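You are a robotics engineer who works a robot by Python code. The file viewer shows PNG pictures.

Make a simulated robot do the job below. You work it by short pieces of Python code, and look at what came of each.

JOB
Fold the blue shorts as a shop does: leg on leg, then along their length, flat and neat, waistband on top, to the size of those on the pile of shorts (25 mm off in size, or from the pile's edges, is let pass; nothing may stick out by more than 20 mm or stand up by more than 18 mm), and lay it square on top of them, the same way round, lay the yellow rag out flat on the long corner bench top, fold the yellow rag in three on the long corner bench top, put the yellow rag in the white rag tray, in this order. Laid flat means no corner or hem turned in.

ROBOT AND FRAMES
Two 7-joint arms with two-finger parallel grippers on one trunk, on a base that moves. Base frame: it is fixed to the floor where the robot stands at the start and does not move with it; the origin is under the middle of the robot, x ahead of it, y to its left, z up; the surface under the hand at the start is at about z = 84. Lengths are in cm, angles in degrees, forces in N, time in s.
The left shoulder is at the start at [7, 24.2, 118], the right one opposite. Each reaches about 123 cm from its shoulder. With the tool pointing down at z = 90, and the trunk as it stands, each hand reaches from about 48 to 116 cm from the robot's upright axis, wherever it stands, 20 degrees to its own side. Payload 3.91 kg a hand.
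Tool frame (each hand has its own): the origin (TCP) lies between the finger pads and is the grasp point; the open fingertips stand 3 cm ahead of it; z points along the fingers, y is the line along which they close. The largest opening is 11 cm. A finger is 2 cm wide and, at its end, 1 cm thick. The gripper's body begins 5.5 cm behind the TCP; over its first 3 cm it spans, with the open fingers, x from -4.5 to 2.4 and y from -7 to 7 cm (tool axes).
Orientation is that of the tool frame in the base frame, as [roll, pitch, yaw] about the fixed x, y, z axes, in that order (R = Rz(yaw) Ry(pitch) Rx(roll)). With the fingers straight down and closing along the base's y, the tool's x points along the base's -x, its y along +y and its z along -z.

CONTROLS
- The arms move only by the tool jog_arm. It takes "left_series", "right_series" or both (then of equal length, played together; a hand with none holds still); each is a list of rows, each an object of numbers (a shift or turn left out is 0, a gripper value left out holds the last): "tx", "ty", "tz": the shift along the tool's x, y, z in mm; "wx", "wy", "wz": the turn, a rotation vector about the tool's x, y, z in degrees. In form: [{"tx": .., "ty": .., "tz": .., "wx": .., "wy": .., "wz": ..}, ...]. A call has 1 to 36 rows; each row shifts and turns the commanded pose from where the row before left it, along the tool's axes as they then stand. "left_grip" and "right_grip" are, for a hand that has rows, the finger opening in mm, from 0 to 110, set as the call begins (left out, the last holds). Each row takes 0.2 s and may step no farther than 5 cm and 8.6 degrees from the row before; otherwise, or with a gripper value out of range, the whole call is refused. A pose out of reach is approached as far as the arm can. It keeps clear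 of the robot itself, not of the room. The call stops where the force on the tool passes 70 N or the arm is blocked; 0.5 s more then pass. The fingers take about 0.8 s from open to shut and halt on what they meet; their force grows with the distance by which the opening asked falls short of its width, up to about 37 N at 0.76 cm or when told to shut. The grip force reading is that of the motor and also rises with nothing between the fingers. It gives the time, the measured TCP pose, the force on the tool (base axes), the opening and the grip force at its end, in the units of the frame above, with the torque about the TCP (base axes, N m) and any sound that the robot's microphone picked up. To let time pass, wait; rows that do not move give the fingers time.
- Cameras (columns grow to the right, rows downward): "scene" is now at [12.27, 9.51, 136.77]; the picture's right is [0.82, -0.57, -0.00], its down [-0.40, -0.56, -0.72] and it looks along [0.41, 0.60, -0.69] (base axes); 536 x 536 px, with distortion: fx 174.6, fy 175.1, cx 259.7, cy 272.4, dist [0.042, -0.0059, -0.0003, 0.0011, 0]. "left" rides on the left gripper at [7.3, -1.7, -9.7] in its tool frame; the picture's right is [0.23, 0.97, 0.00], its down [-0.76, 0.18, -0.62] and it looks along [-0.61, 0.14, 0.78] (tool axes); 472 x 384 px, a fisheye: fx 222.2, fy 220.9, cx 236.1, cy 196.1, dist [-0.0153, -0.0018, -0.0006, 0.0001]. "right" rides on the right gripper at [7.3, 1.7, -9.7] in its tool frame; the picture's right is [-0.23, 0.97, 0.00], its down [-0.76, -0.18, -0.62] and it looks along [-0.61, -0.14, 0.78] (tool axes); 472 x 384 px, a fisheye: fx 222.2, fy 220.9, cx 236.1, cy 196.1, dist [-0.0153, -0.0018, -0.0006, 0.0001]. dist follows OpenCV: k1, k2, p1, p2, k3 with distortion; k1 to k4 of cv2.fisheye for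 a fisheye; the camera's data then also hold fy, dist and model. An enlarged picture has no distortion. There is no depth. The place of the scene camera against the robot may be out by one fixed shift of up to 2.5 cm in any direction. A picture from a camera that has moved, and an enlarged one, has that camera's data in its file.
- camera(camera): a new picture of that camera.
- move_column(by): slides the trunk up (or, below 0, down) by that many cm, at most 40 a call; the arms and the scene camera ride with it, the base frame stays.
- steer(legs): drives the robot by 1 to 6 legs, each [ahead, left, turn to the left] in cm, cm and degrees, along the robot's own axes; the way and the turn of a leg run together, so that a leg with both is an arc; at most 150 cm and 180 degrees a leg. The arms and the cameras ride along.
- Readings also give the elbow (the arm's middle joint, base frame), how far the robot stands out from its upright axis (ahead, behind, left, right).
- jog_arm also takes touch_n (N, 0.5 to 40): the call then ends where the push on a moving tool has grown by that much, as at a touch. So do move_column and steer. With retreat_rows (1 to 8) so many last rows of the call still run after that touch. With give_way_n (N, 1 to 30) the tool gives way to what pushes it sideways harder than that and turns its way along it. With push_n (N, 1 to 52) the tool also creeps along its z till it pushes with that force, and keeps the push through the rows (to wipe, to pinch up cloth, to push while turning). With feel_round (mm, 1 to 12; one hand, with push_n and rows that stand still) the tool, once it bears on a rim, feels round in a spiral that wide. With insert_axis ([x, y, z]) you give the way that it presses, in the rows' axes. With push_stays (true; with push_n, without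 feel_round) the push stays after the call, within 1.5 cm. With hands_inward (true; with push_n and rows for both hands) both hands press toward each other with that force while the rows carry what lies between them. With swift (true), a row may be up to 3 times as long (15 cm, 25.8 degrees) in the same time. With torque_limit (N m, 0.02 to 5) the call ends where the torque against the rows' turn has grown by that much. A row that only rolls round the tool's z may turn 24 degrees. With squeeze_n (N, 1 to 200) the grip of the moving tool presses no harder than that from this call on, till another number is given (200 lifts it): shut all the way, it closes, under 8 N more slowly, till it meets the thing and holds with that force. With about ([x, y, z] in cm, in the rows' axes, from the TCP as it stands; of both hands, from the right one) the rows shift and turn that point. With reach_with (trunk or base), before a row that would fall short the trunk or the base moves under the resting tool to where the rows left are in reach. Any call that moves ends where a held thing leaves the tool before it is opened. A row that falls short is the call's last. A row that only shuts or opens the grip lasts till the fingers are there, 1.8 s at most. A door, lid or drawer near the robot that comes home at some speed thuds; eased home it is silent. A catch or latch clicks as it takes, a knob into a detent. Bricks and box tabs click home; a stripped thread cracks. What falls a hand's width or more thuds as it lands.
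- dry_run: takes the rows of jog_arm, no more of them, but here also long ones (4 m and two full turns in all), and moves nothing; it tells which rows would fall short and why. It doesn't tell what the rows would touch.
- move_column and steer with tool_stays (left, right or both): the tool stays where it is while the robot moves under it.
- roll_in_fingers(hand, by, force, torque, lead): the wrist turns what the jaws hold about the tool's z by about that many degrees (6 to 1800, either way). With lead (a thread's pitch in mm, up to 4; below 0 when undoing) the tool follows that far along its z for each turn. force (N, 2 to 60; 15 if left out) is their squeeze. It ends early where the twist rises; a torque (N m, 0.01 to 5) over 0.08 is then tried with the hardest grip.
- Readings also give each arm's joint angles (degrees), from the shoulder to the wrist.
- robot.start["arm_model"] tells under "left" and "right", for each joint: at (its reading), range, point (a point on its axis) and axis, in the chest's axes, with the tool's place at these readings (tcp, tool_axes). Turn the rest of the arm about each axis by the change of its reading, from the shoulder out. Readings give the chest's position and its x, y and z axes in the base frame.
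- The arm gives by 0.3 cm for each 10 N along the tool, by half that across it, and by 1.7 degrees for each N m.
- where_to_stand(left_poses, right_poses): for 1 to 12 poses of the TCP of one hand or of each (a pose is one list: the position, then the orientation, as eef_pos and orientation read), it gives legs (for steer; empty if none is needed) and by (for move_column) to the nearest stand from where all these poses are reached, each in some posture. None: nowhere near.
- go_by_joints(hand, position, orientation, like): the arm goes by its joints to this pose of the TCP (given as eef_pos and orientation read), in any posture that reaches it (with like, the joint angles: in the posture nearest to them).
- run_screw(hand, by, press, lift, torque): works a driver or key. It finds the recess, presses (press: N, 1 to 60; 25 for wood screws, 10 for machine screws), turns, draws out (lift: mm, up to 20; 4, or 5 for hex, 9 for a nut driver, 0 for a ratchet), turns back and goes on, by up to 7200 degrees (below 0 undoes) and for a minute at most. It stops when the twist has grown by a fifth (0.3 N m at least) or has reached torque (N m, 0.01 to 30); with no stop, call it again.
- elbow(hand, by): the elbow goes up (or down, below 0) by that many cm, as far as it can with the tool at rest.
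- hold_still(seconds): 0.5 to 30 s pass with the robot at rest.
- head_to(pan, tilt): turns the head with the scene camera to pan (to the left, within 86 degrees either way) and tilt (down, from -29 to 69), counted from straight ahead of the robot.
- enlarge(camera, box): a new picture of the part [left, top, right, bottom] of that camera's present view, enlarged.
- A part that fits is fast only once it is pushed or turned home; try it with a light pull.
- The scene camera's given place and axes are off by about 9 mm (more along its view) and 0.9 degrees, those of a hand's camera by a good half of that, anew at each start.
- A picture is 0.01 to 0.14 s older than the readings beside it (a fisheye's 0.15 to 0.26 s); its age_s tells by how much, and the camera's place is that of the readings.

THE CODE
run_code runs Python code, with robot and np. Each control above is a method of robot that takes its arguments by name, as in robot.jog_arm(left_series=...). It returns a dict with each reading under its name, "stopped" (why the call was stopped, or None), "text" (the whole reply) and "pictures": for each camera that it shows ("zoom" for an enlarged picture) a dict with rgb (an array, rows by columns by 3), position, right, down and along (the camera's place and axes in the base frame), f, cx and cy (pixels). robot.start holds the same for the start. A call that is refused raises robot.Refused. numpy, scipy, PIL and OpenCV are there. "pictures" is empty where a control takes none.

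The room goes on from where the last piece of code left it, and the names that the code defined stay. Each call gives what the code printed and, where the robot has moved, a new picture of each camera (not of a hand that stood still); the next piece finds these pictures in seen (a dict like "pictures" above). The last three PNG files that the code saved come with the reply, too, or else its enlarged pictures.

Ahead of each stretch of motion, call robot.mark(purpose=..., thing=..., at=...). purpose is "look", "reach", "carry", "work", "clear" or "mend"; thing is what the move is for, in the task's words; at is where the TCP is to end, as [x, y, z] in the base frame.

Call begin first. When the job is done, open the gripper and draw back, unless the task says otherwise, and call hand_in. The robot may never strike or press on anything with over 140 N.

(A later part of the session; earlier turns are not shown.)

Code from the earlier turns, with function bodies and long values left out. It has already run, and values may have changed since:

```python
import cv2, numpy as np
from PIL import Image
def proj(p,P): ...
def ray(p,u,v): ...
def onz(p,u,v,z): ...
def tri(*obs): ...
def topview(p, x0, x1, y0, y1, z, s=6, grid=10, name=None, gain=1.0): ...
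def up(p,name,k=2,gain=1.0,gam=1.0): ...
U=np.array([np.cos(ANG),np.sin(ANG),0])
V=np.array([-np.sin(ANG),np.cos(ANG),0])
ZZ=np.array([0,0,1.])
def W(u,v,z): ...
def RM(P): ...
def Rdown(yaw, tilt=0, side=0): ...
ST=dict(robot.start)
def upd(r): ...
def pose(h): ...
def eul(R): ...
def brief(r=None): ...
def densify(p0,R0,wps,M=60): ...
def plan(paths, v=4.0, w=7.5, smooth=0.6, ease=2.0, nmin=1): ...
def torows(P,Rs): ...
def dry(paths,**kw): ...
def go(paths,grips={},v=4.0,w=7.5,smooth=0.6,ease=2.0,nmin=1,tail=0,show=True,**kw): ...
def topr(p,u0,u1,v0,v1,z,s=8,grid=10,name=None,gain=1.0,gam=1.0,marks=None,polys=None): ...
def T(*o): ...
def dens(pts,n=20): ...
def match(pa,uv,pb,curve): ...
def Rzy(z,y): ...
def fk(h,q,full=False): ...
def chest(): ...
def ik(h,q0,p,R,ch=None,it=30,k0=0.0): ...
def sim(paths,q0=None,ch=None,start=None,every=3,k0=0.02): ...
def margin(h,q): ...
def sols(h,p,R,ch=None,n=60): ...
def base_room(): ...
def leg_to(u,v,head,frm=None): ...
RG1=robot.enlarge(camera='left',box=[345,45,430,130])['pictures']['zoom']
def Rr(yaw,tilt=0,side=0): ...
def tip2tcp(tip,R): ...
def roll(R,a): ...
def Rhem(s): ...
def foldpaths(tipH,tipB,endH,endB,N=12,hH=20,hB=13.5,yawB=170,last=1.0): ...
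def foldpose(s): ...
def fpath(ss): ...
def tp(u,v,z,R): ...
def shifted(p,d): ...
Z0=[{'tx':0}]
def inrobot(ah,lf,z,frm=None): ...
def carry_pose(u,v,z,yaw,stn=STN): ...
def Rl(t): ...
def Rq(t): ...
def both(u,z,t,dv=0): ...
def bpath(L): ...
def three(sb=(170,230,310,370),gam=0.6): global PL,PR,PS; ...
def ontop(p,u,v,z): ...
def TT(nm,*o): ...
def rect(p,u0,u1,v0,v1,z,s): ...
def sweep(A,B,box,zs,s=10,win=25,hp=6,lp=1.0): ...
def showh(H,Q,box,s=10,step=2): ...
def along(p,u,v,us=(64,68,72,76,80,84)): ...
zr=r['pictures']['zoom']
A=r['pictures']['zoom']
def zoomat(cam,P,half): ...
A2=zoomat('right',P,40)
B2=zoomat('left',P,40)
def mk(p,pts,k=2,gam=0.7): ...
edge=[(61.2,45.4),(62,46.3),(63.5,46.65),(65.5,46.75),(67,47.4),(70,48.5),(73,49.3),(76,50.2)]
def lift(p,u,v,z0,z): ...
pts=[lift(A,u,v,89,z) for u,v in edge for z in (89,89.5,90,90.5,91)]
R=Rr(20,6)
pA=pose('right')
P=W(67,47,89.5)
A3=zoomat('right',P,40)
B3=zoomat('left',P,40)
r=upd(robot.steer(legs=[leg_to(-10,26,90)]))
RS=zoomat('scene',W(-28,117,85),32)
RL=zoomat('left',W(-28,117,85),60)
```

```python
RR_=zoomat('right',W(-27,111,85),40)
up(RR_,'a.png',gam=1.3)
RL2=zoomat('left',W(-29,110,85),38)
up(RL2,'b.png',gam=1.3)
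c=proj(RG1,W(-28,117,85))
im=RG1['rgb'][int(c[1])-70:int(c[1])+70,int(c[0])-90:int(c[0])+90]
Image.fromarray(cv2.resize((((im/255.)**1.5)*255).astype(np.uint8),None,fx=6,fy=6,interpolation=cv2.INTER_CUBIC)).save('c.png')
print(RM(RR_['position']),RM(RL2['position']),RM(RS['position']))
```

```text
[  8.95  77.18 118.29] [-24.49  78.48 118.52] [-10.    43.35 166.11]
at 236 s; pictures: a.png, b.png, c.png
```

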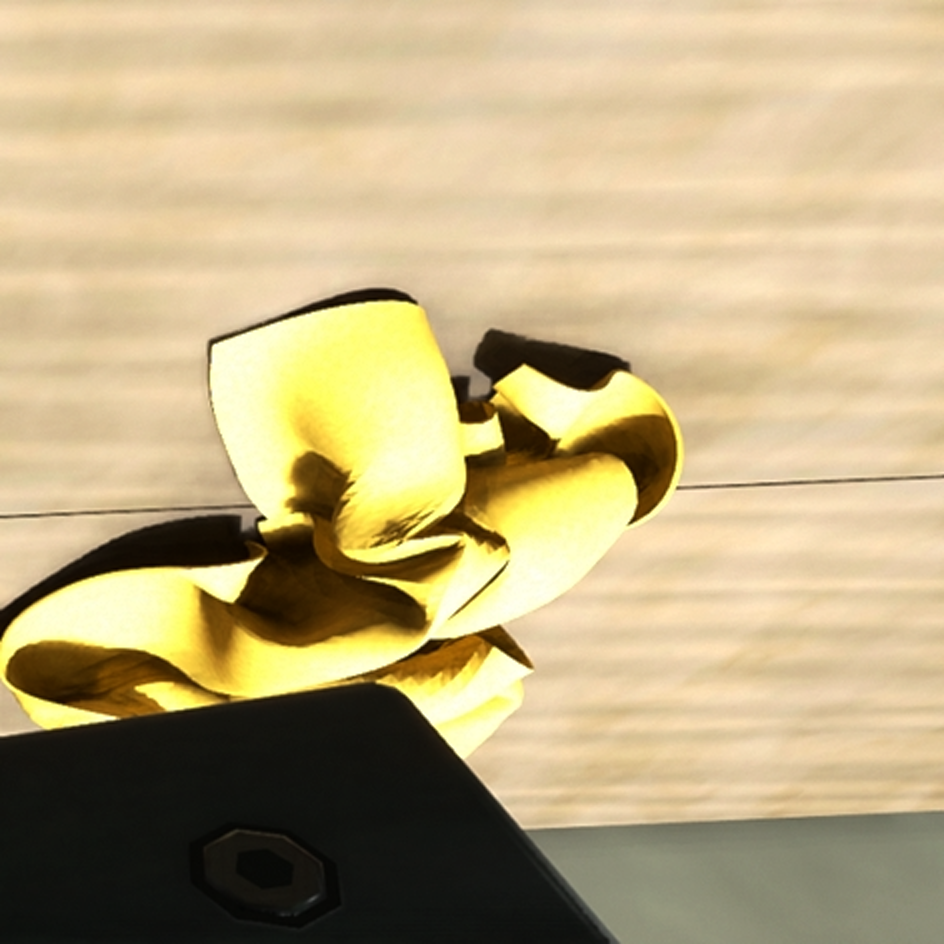

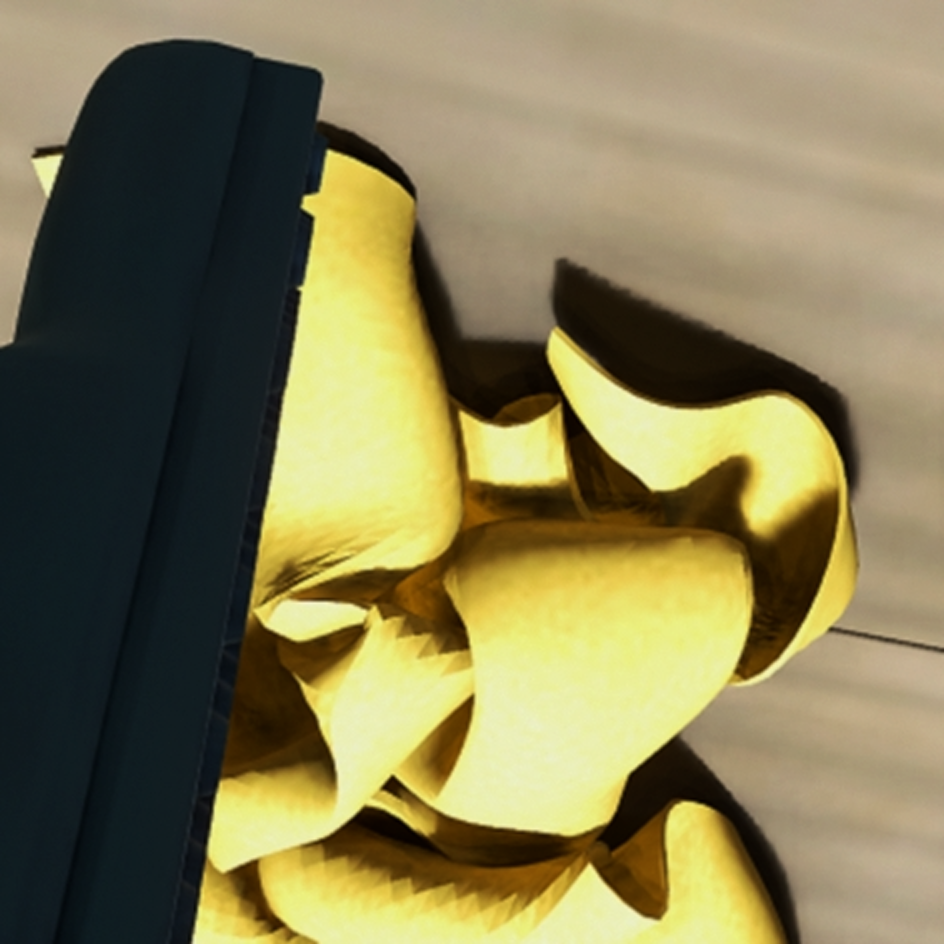

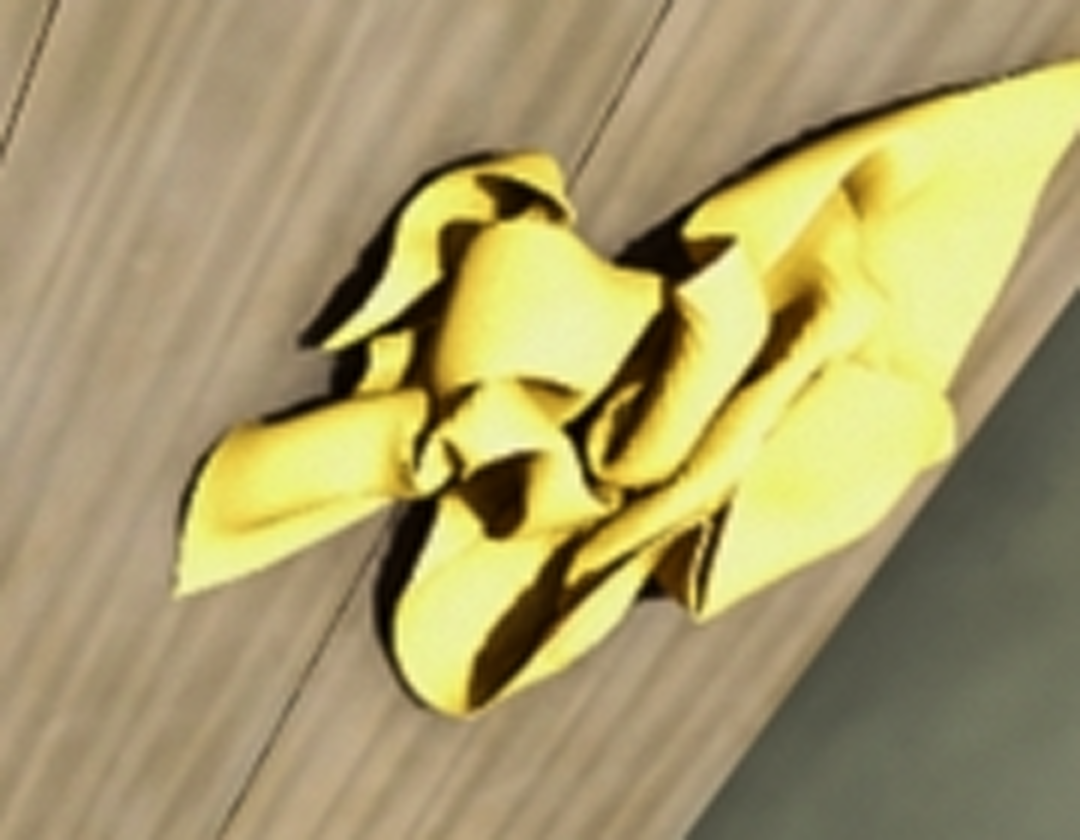

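```python
h=lambda p,x,y:(p,x/2-.25,y/2-.25)
print('c1',T(h(RR_,211,344),h(RL2,33,157)), RM(onz(RR_,105.2,171.8,84.3)),RM(onz(RL2,16.3,78.3,84.3)),RM(onz(RS,344,390,84.3)))
print('c2',T(h(RR_,527,365),h(RL2,556,328)))
print('c2b',T(h(RR_,492,387),h(RL2,547,352)))
print('edge low',T(h(RR_,590,391),h(RL2,690,406)))
print('edge hi',T(h(RR_,620,371),h(RL2,785,394)))
print('flap left',T(h(RR_,420,306),h(RL2,414,200)))
print('corner?',T(h(RR_,533,670),h(RL2,655,918)))
a=topr(RR_,-42,-15,100,122,85,s=25,grid=2,gam=1.3);b=topr(RL2,-42,-15,100,122,85,s=25,grid=2,gam=1.3)
Image.fromarray(np.hstack([a,b])).save('ab.png')
```

```text
c1 (array([-20.65, 106.67,  82.92]), [0.06, 0.06]) [-19.46 105.45  84.3 ] [-20.79 105.65  84.3 ] [-21.3  106.38  84.3 ]
c2 (array([-29.63, 106.94,  84.18]), [0.03, 0.03])
c2b (array([-29.71, 108.2 ,  83.52]), [0.08, 0.08])
edge low (array([-32.27, 108.11,  84.14]), [0.0, 0.0])
edge hi (array([-34.06, 108.33,  83.03]), [0.0, 0.0])
flap left (array([-26.93, 106.08,  82.47]), [0.17, 0.17])
corner? (array([-34.31, 117.93,  87.34]), [0.17, 0.17])
at 236 s; pictures: ab.png
```

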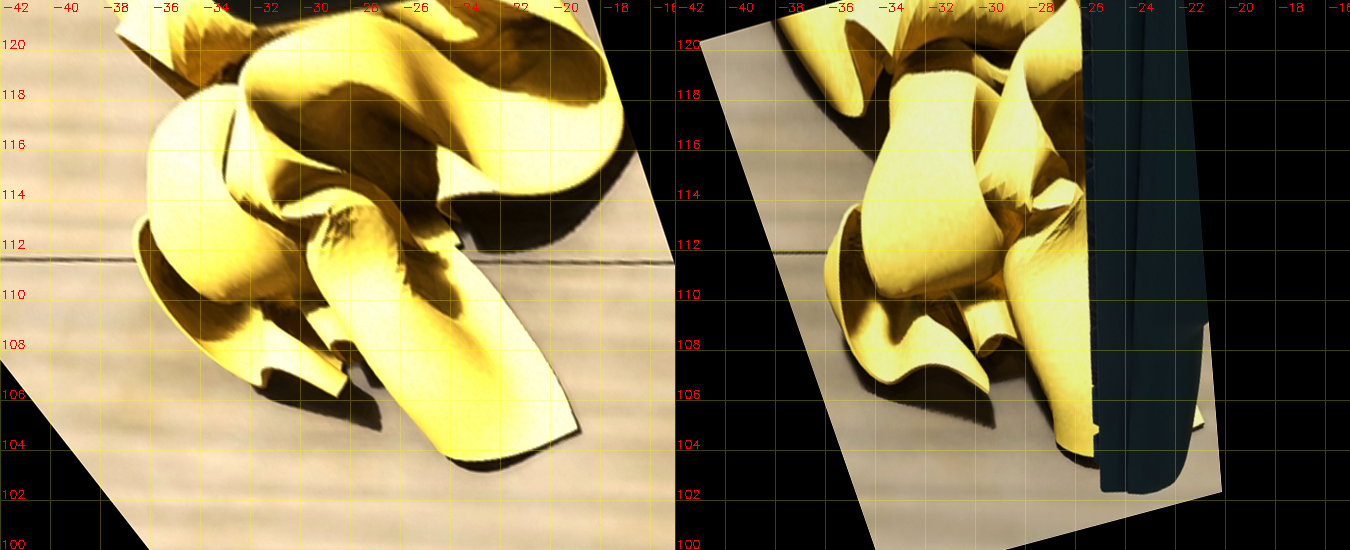

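```python
def uvd(a): return np.array([np.cos(np.radians(a)),np.sin(np.radians(a))])
c1=np.array([-20.6,105.6]);g1=c1+3.1*uvd(147)
R=Rr(57,0)
paths={'left':[tp(-24,101,98,Rr(68,3)),tp(g1[0],g1[1],90.5,R)]}
r=dry(paths)
if 'every row' in r['text']:
    robot.mark(purpose='reach',thing='yellow rag: first corner',at=tp(g1[0],g1[1],84.3,R)[0].round(1).tolist())
    go(paths,grips={'left':30})
    pl=robot.camera(camera='left')['pictures']['left']
    ZL=zoomat('left',W(g1[0],g1[1],84.5),70)
    topr(ZL,-32,-14,98,116,84.3,s=45,grid=1,gam=1.3,name='top.png',marks=[c1,g1]);
```

```text
9 rows: every row is in reach
t 239.3 stopped None
  left pos [-0.16, 109.69, 93.63] room [-22.96 107.26  93.63] ori [179.8, 0.1, -135.2] F [-0.2, -0.3, 0.1] w 3.02 gf 0.2 
     q [62.3, 31.7, -85.4, 84.8, 66.6, -77.6, 20.5] elbow [-60.23  74.2  125.07]
  right pos [26.61, 82.27, 109.55] room [  8.92  86.   109.55] ori [179.4, 7.9, -90.7] F [-1.8, -0.2, -0.6] w 0.0 gf 26.9 
     q [76.0, 55.2, -97.2, 128.0, 64.3, -76.7, 66.1] elbow [ 56.24  66.78 138.25]
  robot [-4.0, 26.94, 79.0] chest [-3.75, 28.73, 147.04]
at 239 s; pictures: scene, left, top.png
```

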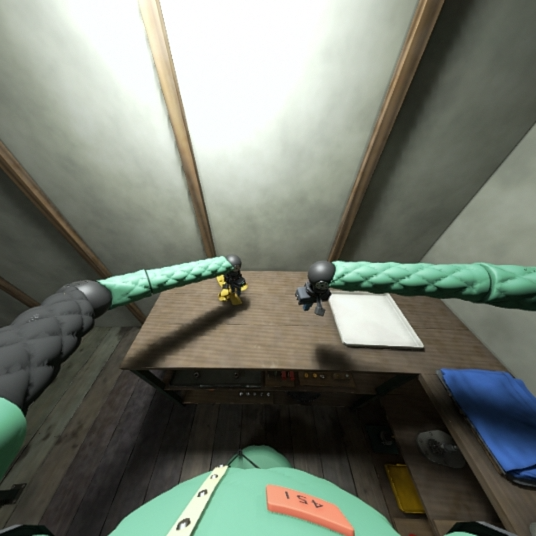

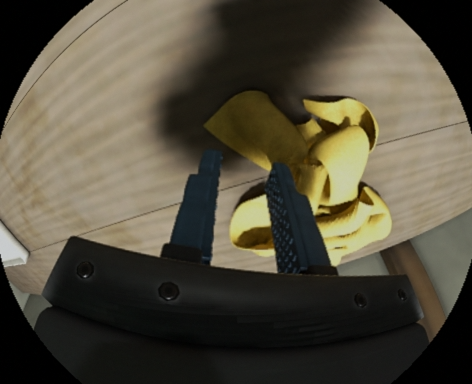

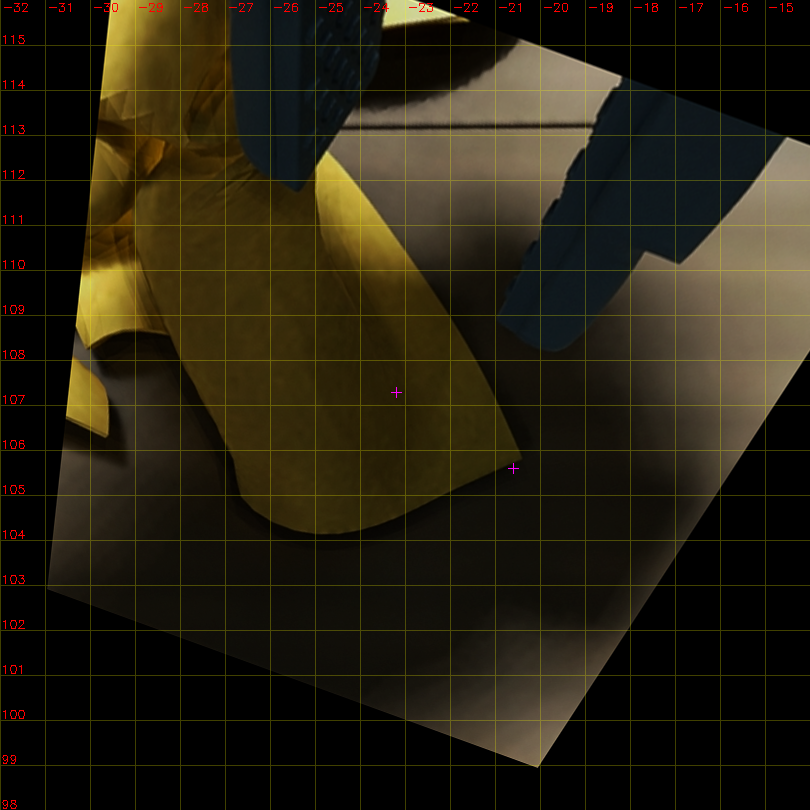

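```python
g1=np.array([-20.4,105.8])+3.0*uvd(155);R=Rr(63,0)
go({'left':[tp(g1[0],g1[1],86,R)]},v=2,ease=0.7,show=False)
r=go({'left':[tp(g1[0],g1[1],83,R)]},v=0.45,ease=0,touch_n=4,show=False);print(r['stopped'])
upd(robot.jog_arm(left_series=Z0*3,push_n=7))
print(RM(pose('left')[0]+3*pose('left')[1][:,2]), ST['left_ft_force'])
r=upd(robot.jog_arm(left_series=Z0*7,push_n=7,left_grip=0,squeeze_n=36));brief(r)
ZL=zoomat('left',W(g1[0],g1[1],84.5),70)
```

```text
stopped in row 6 (left hand): the force on the tool changed by as much as was asked; the commanded pose now lies on the row's line, as far along as the tool got
[-23.24 107.18  84.29] [-0.3, -0.8, 5.5]
t 249.6 stopped None
  left pos [-0.46, 109.69, 87.29] room [-23.26 107.2   87.29] ori [179.8, 0.1, -129.1] F [0.2, 1.2, 5.4] w 0.26 gf 8.0 
     q [58.8, 29.7, -85.7, 79.7, 64.3, -74.0, 24.4] elbow [-58.25  73.98 122.18]
  right pos [26.6, 82.26, 109.56] room [  8.92  85.99 109.56] ori [179.4, 7.9, -90.7] F [0.0, -1.4, 0.3] w 0.0 gf 27.1 
     q [76.0, 55.1, -97.2, 127.9, 64.3, -76.6, 66.0] elbow [ 55.72  66.54 138.78]
  robot [-4.0, 26.94, 79.1] chest [-3.76, 28.37, 147.01]
at 250 s; pictures: scene, left, 320_zoom.png
```

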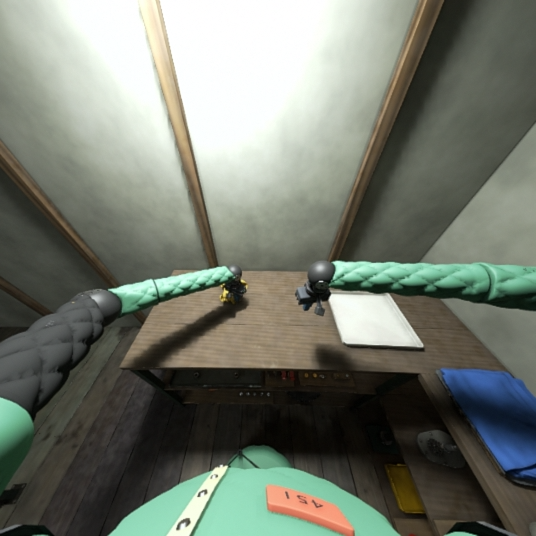

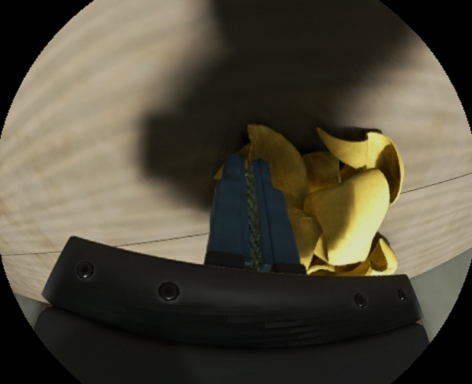

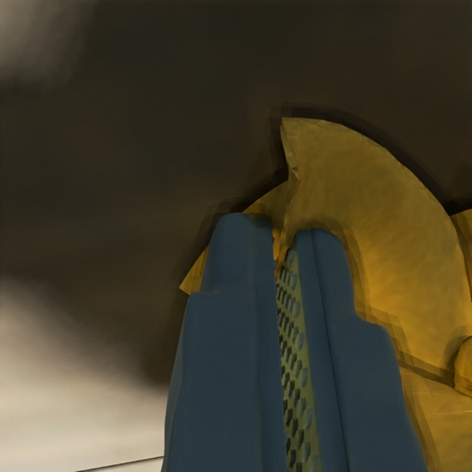

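```python
r=upd(robot.jog_arm(left_series=[{'tz':-4},{'tz':-8}],left_grip=0));print(r['left_width'],r['left_finger_force'])
R=Rr(85,12)
paths={'left':[tp(-21.5,105,98,Rr(68,3)),tp(-17,98,118,Rr(78,8)),tp(-14,92,138,R)],
       'right':[(W(13,85,109),Rr(115,15)),(W(19,84,108),Rr(140,35)),(W(22,84,108),Rr(165,50))]}
r=dry(paths,v=3.5)
if 'every row' in r['text'] and ST['left_width']>0.08:
    robot.mark(purpose='work',thing='yellow rag: lift by the corner to let it fall open',at=tp(-14,92,138,R)[0].round(1).tolist())
    go(paths,grips={'right':70},v=3.5,tail=3)
    ZS=zoomat('scene',W(-14,95,112),85)
    ZR=zoomat('right',W(-14,93,110),130)
```

```text
0.25 8.2
18 rows: every row is in reach
t 255.4 stopped None
  left pos [5.4, 92.66, 140.97] room [-13.98  91.76 140.97] ori [-179.8, 11.6, -106.8] F [0.0, 0.7, -0.7] w 0.25 gf 7.7 
     q [89.7, 34.4, -74.2, 119.3, 85.4, -101.0, 77.2] elbow [-62.48  78.63 148.01]
  right pos [38.87, 77.57, 107.86] room [ 21.89  83.96 107.86] ori [179.9, 49.9, -27.2] F [0.1, -0.3, 0.3] w 7.01 gf 0.1 
     q [71.4, 79.9, -102.4, 122.0, 117.1, -27.7, -62.5] elbow [ 66.95  45.99 142.2 ]
  robot [-4.0, 26.94, 79.1] chest [-3.55, 28.39, 147.02]
at 257 s; pictures: scene, right, left, 326_zoom.png, 328_zoom.png
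```

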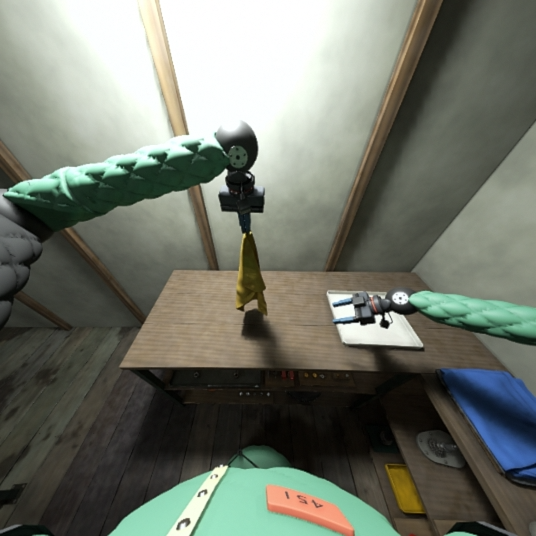

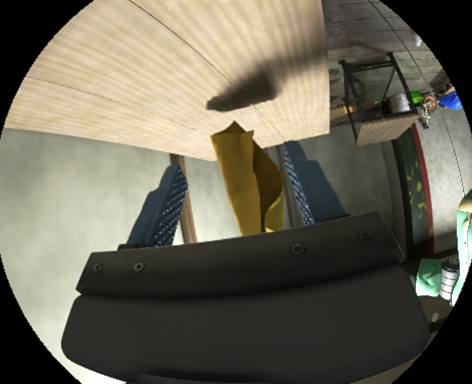

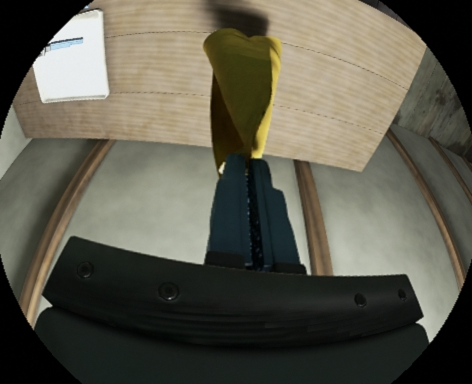

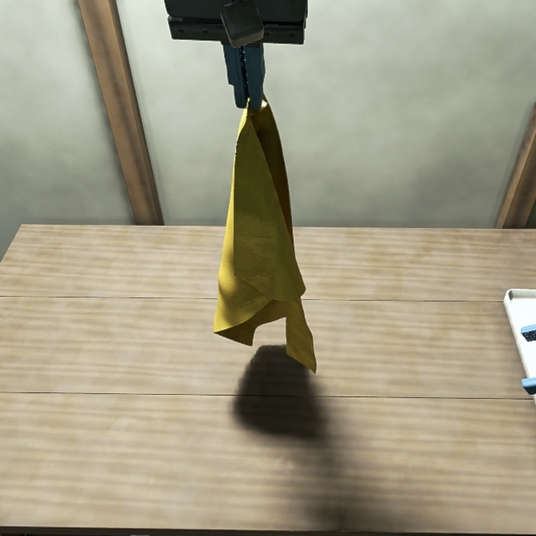

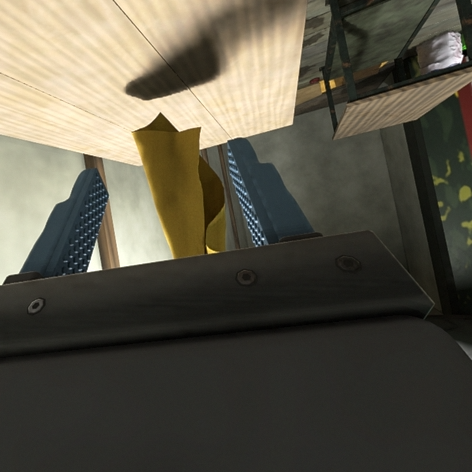

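```python
ZS=robot.enlarge(camera='scene',box=[208,228,298,320])['pictures']['zoom']
ZR=robot.enlarge(camera='right',box=[185,112,315,242])['pictures']['zoom']
ZL=robot.enlarge(camera='left',box=[165,20,325,180])['pictures']['zoom']
up(ZS,'a.png',gam=0.6);up(ZR,'b.png',gam=0.7);up(ZL,'c.png',gam=0.7)
print(RM(ZS['position']),RM(ZR['position']),RM(ZL['position']))
```

```text
[ -9.58  43.33 166.05] [ 33.13  79.01 108.55] [-12.87  82.48 148.97]
at 261 s; pictures: a.png, b.png, c.png
```

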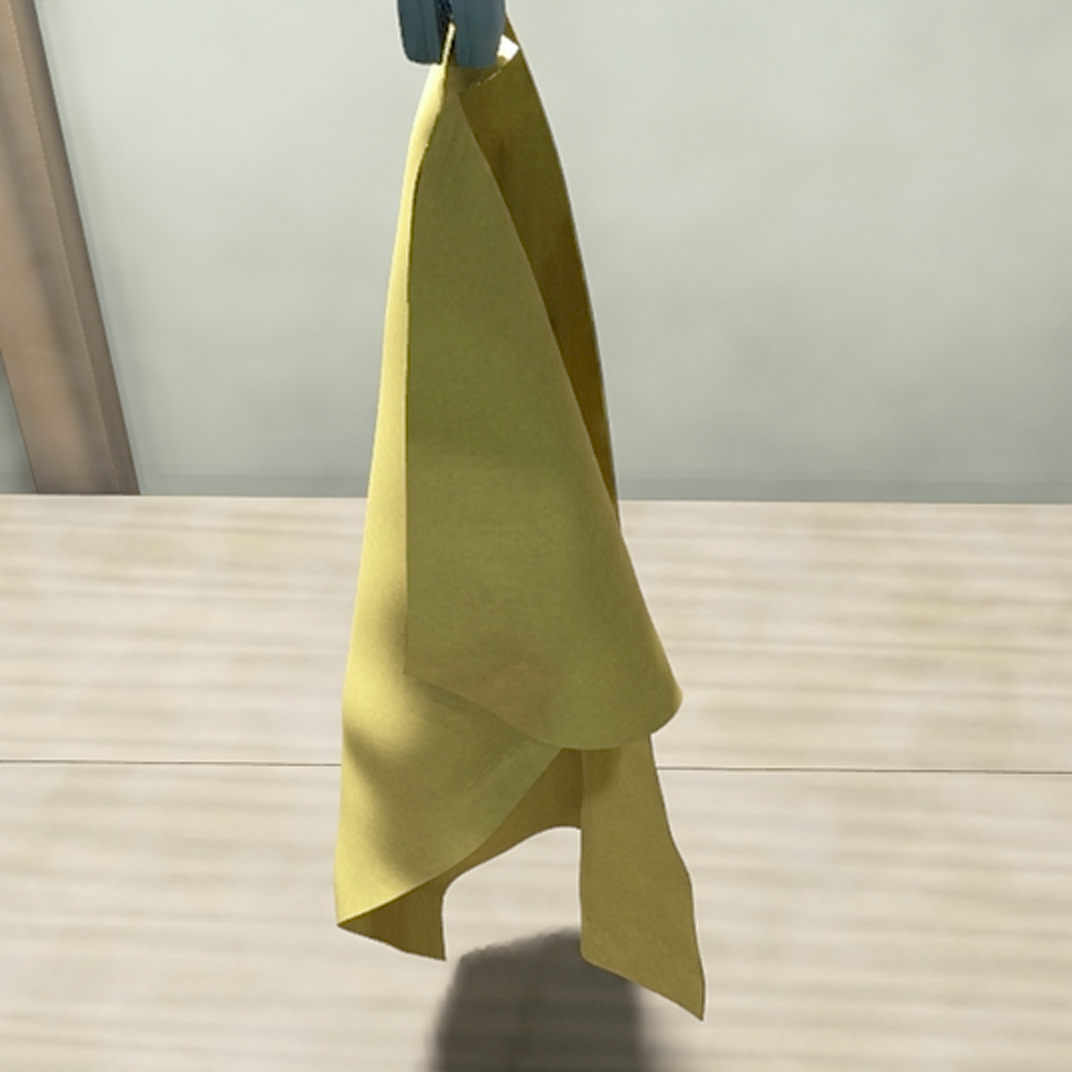

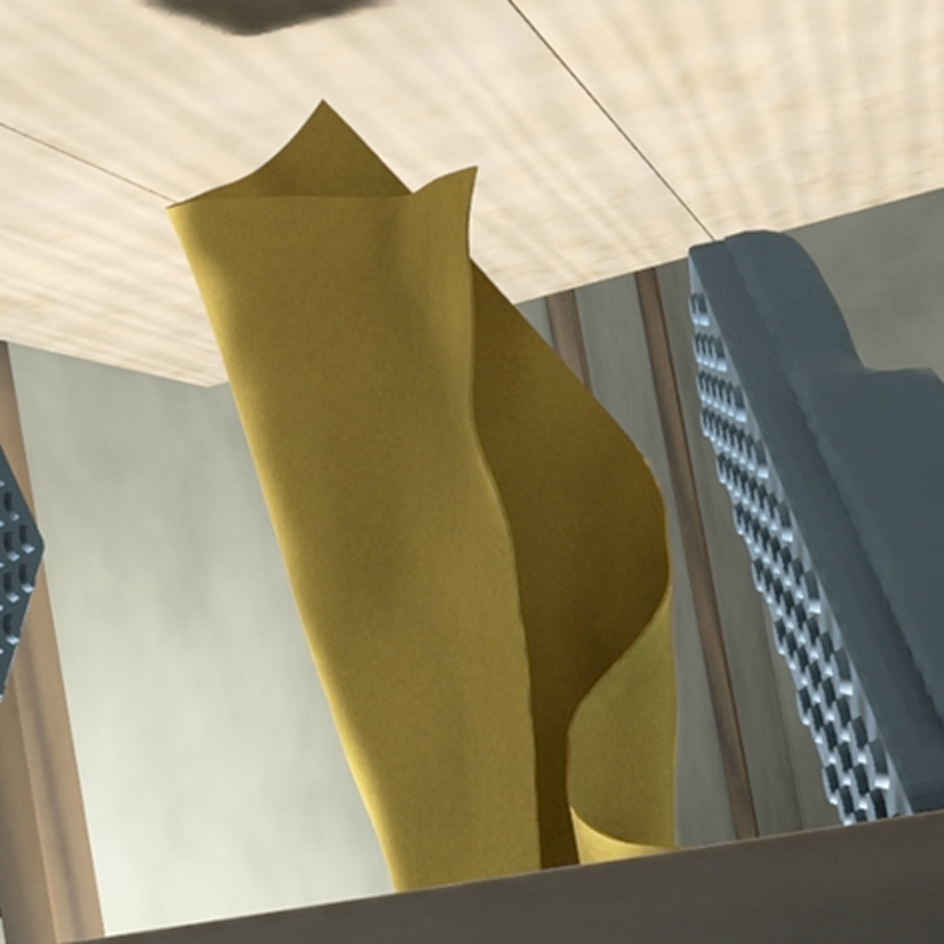

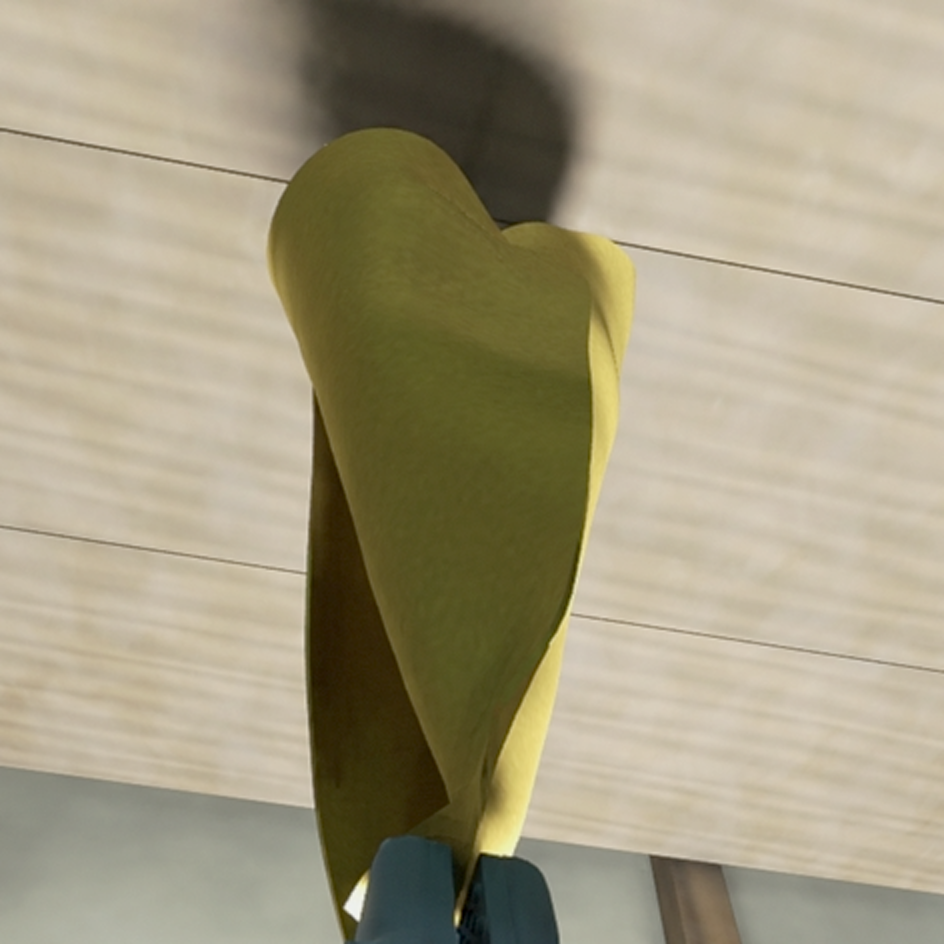

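```python
pL,RLh=pose('left');tipL=pL+3*RLh[:,2];print('tip',RM(tipL),proj(ZS,tipL)*2)
print('c4',T(h(ZS,703,1020),h(ZR,476,167)))
print('c3',T(h(ZS,445,960),h(ZR,323,100)))
print('c2',T(h(ZS,405,672),h(ZL,590,283)))
# bias of the scene camera: right finger tips and plank lines
S=robot.camera(camera='scene')['pictures']['scene']
ZT=zoomat('scene',pose('right')[0],25)
pR,RRh=pose('right')
pts=[pR+3*RRh[:,2]+s*3.5*RRh[:,1]+x*RRh[:,0] for s in(-1,1) for x in(-1,1)]
Image.fromarray(mk(ZT,pts)).save('a.png')
ZT2=zoomat('scene',tipL,20)
pts=[tipL+s*1.1*RLh[:,1]+x*RLh[:,0] for s in(-1,1) for x in(-1,1)]
Image.fromarray(mk(ZT2,pts,gam=0.55)).save('b.png')
for y in (495,762): print(RM(onz(ZS,10,y/2,84)),RM(onz(ZS,530,(y+8)/2,84)))
```

```text
tip [-13.92  92.36 138.03] [487.12  56.24]
c4 (array([-7.02, 90.69, 94.88]), [0.28, 0.28])
c3 (array([-18.67,  99.45,  86.51]), [0.22, 0.22])
c2 (array([-16.92,  87.58, 118.93]), [0.16, 0.16])
[-47.14 134.6   84.  ] [ 15.3  134.78  84.  ]
[-42.26 113.6   84.  ] [ 12.31 113.87  84.  ]
at 261 s; pictures: a.png, b.png
```

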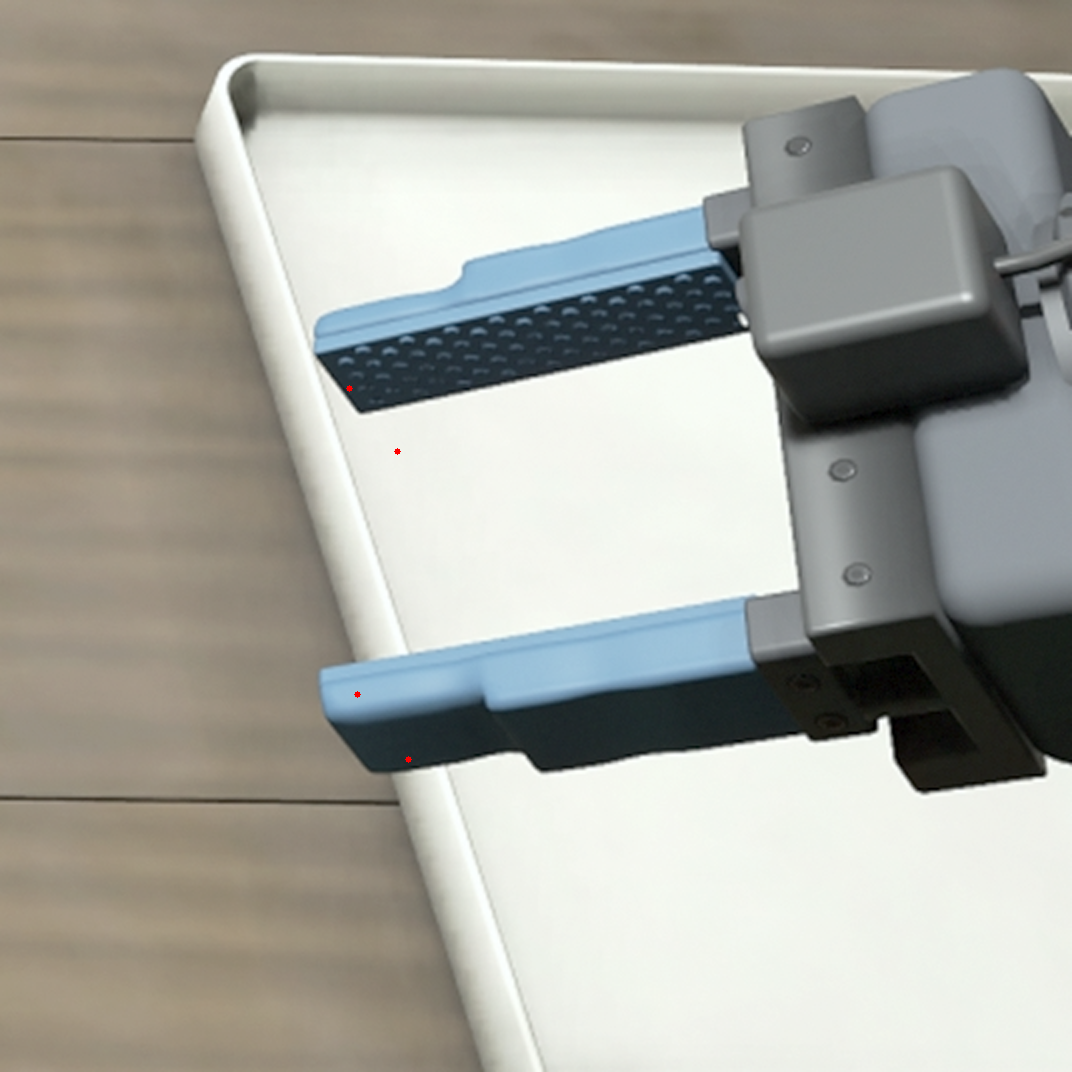

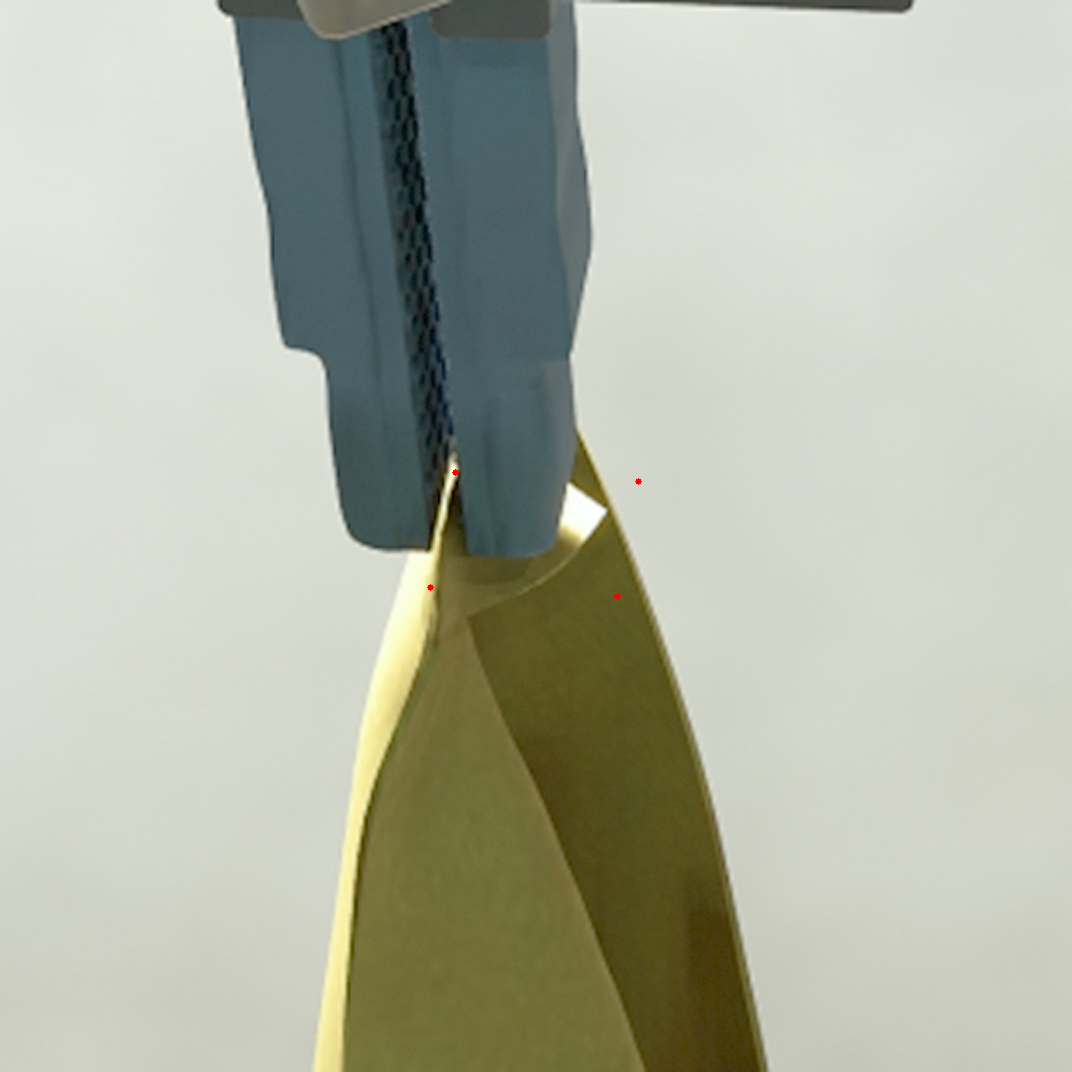

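```python
SB=0.9*U-0.6*V-0.3*ZZ
ZSs=shifted(ZS,SB)
print('c4',T(h(ZSs,703,1020),h(ZR,476,167)))
print('bend',T(h(ZSs,583,955),h(ZR,385,197)),T(h(ZSs,600,966),h(ZR,412,194)))
print('edgeB',T(h(ZSs,691,880),h(ZR,472,400)),T(h(ZSs,668,820),h(ZR,505,520)))
print('c3',T(h(ZSs,445,960),h(ZR,323,100)))
print('c2',T(h(ZSs,405,672),h(ZL,590,283)))
Rg=Rr(178,72)
paths={'right':[tp(1.5,90,98.5,Rg),tp(-8,90.3,96,Rg),tp(0,95,106,Rr(180,45)),tp(12,110,116,Rr(180,0)),tp(12,78,86,Rr(180,0))]}
sim(paths);dry(paths);
```

```text
c4 (array([-6.11, 90.17, 95.03]), [0.03, 0.03])
bend (array([-11.1 ,  94.65,  93.27]), [0.16, 0.16]) (array([-10.36,  93.59,  93.77]), [0.03, 0.03])
edgeB (array([ -6.76,  91.93, 101.4 ]), [0.25, 0.25]) (array([ -7.73,  91.96, 104.91]), [0.31, 0.31])
c3 (array([-17.7 ,  98.82,  86.77]), [0.08, 0.08])
c2 (array([-16.6 ,  87.78, 117.82]), [0.29, 0.29])
right 0.0 err 0.0 [  71.   79. -102.  121.  117.  -28.  -62.] elbow [ 67.  47. 141.] wrist [ 36.  80. 120.]
right 1.0 err 0.0 [ 37.  55. -68. 104. 135. -37. -91.] elbow [ 57.  56. 120.] wrist [ 22.  89. 105.]
right 2.0 err 0.0 [ 36.  46. -69. 102. 125. -33. -83.] elbow [ 51.  59. 115.] wrist [ 13.  90. 103.]
right 3.0 err 0.0 [ 66.  53. -88. 109. 103. -43. -48.] elbow [ 55.  67. 132.] wrist [ 16.  95. 122.]
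right 4.0 err 0.0 [ 88.  43. -97.  93.  88. -82. -38.] elbow [ 48.  76. 145.] wrist [ 12. 110. 138.]
right 5.0 err 0.0 [  60.   53. -103.  119.   53.  -69.  -14.] elbow [ 56.  64. 128.] wrist [ 12.  78. 108.]
31 rows: every row is in reach
at 261 s; pictures: scene
```

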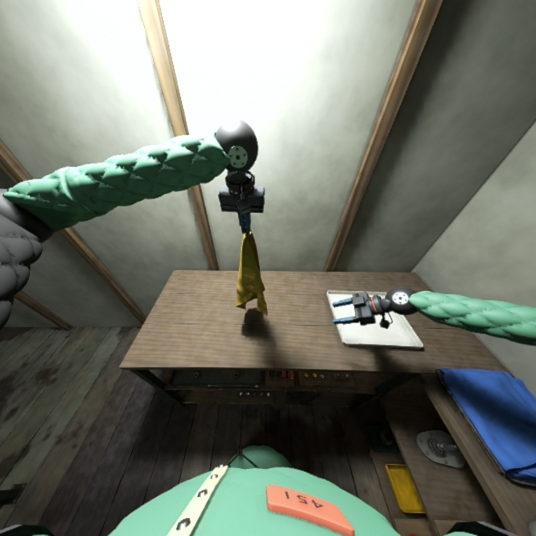

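```python
Rg=Rr(147,72)
c4=W(-6.15,90.4,96.2)
pre=c4-4.5*Rg[:,2]
paths={'right':[(tip2tcp(c4-12*Rg[:,2]+1.0*ZZ,Rr(152,66)),Rr(152,66)),(tip2tcp(pre,Rg),Rg)]}
r=dry(paths)
if 'every row' in r['text']:
    robot.mark(purpose='reach',thing='yellow rag: second corner',at=tip2tcp(c4+2.2*Rg[:,2],Rg).round(1).tolist())
    go(paths,grips={'right':45},tail=1)
    ZR2=zoomat('right',c4,75);ZS2=zoomat('scene',c4,22)
    up(ZR2,'a.png',gam=0.7);up(ZS2,'b.png',gam=0.7)
```

```text
9 rows: every row is in reach
t 263.3 stopped None
  left pos [5.36, 92.62, 141.01] room [-14.01  91.71 141.01] ori [-179.8, 11.6, -106.8] F [-0.6, -0.3, -0.9] w 0.25 gf 8.2 
     q [89.7, 34.2, -74.3, 119.5, 85.3, -101.0, 77.5] elbow [-62.4   78.54 148.15]
  right pos [17.7, 84.61, 98.52] room [-0.28 86.44 98.52] ori [179.6, 72.0, -45.2] F [0.3, -0.5, -0.7] w 4.5 gf 0.1 
     q [66.6, 53.9, -116.2, 118.0, 115.5, 23.7, -54.8] elbow [ 55.57  65.13 131.78]
  robot [-4.0, 26.94, 79.1] chest [-3.81, 28.51, 147.21]
at 263 s; pictures: scene, right, a.png, b.png
```

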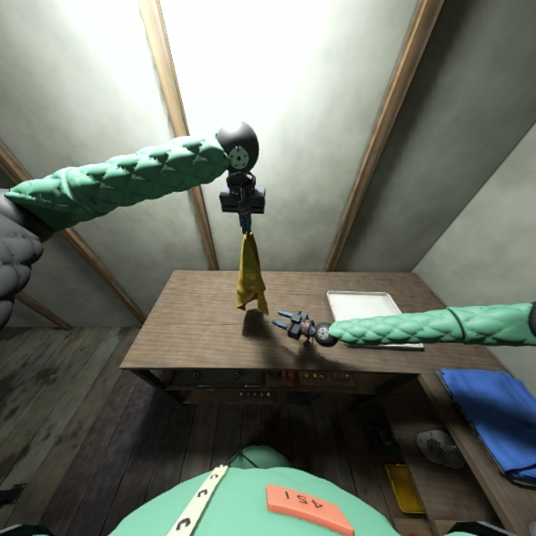

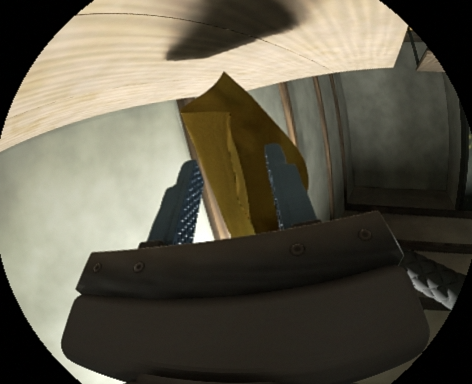

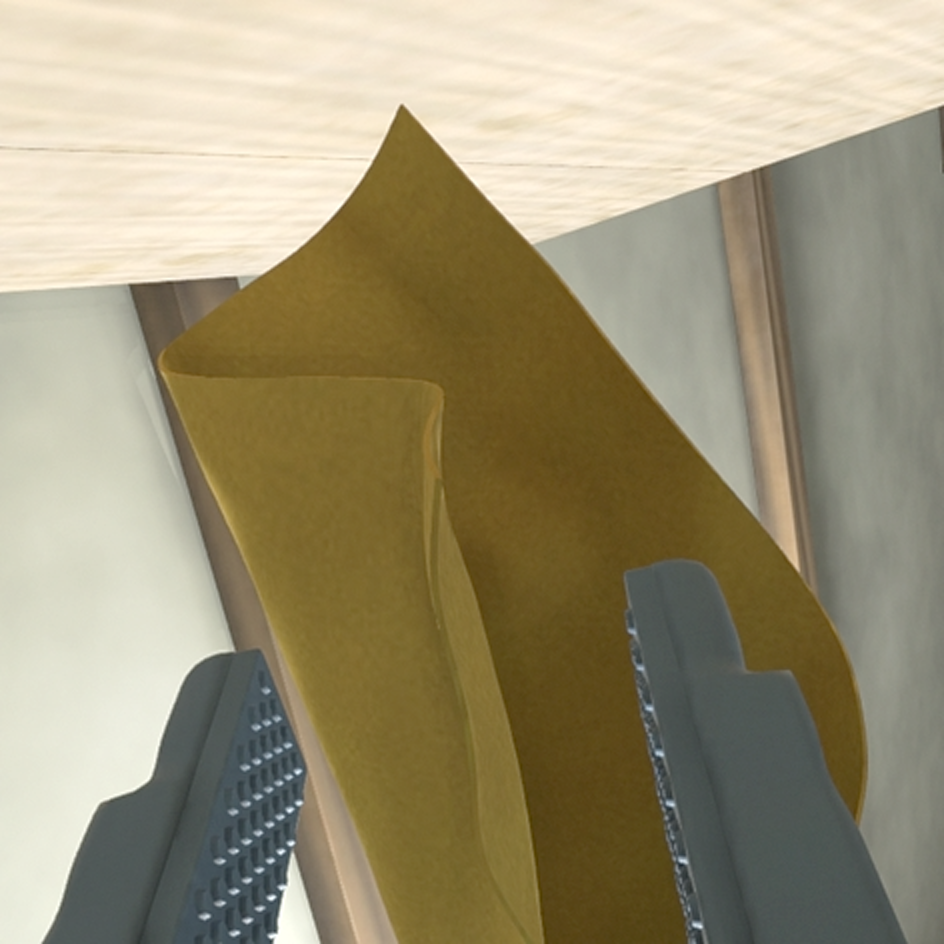

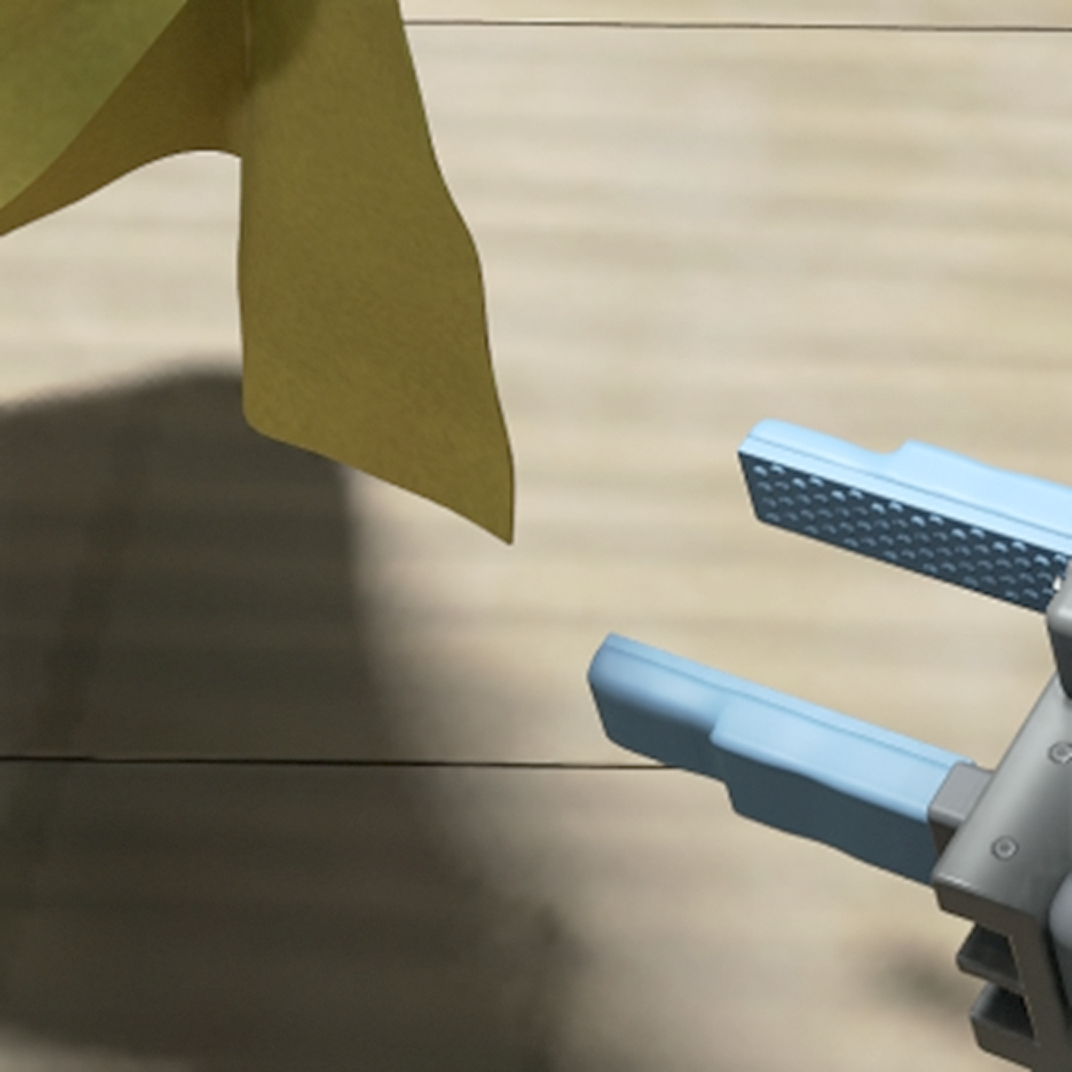

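```python
X,e=tri(h(shifted(ZS2,SB),511,545),h(ZR2,441,470));print(RM(X),e)
X2,e=tri(h(ZR,476,167),h(ZR2,441,470));print(RM(X2),e)
pR,RRh=pose('right')
print('corner in tool',RRh.T@(X-pR))
pts=[pR+3*RRh[:,2]+s*2.25*RRh[:,1]+x*RRh[:,0] for s in(-1,1) for x in(-1,1)]
print((proj(shifted(ZS2,SB),np.array(pts))*2).round(0))
print((proj(ZR2,np.array(pts))*2).round(0))
```

```text
[-5.63 90.23 95.1 ] [0.07, 0.07]
[-5.43 90.07 95.2 ] [0.1, 0.1]
corner in tool [ 1.23 -0.29  7.29]
[[728. 448.]
 [749. 522.]
 [605. 621.]
 [629. 696.]]
[[336. 777.]
 [287. 647.]
 [671. 712.]
 [650. 571.]]
at 263 s; pictures: none, as the robot has not moved
```

```python
tgt=pR+RRh@np.array([0.0,-0.25,6.3])
go({'right':[(tgt,RRh)]},v=2,ease=1,show=False)
r=upd(robot.jog_arm(right_series=Z0*2,right_grip=0,squeeze_n=200))
r=upd(robot.jog_arm(right_series=Z0*2)) if r['right_width']>0.4 else r
brief(r)
ZR2=zoomat('right',c4,75);ZS2=zoomat('scene',c4,22)
```

```text
t 265.9 stopped None
  left pos [5.28, 92.68, 140.85] room [-14.1   91.75 140.85] ori [-179.8, 11.6, -106.8] F [-0.1, -0.1, -0.3] w 0.25 gf 7.7 
     q [89.7, 34.2, -74.3, 119.5, 85.3, -101.0, 77.5] elbow [-62.4   78.54 148.15]
  right pos [13.73, 89.24, 96.54] room [-5.12 90.14 96.54] ori [180.0, 72.2, -44.9] F [-0.1, -1.0, 0.9] w 0.2 gf 37.5 
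     q [66.2, 47.0, -115.2, 112.5, 118.9, 24.7, -55.6] elbow [ 51.    69.53 130.01]
  robot [-4.0, 26.94, 79.1] chest [-3.86, 28.55, 147.22]
at 266 s; pictures: scene, right, 350_zoom.png, 352_zoom.png
```

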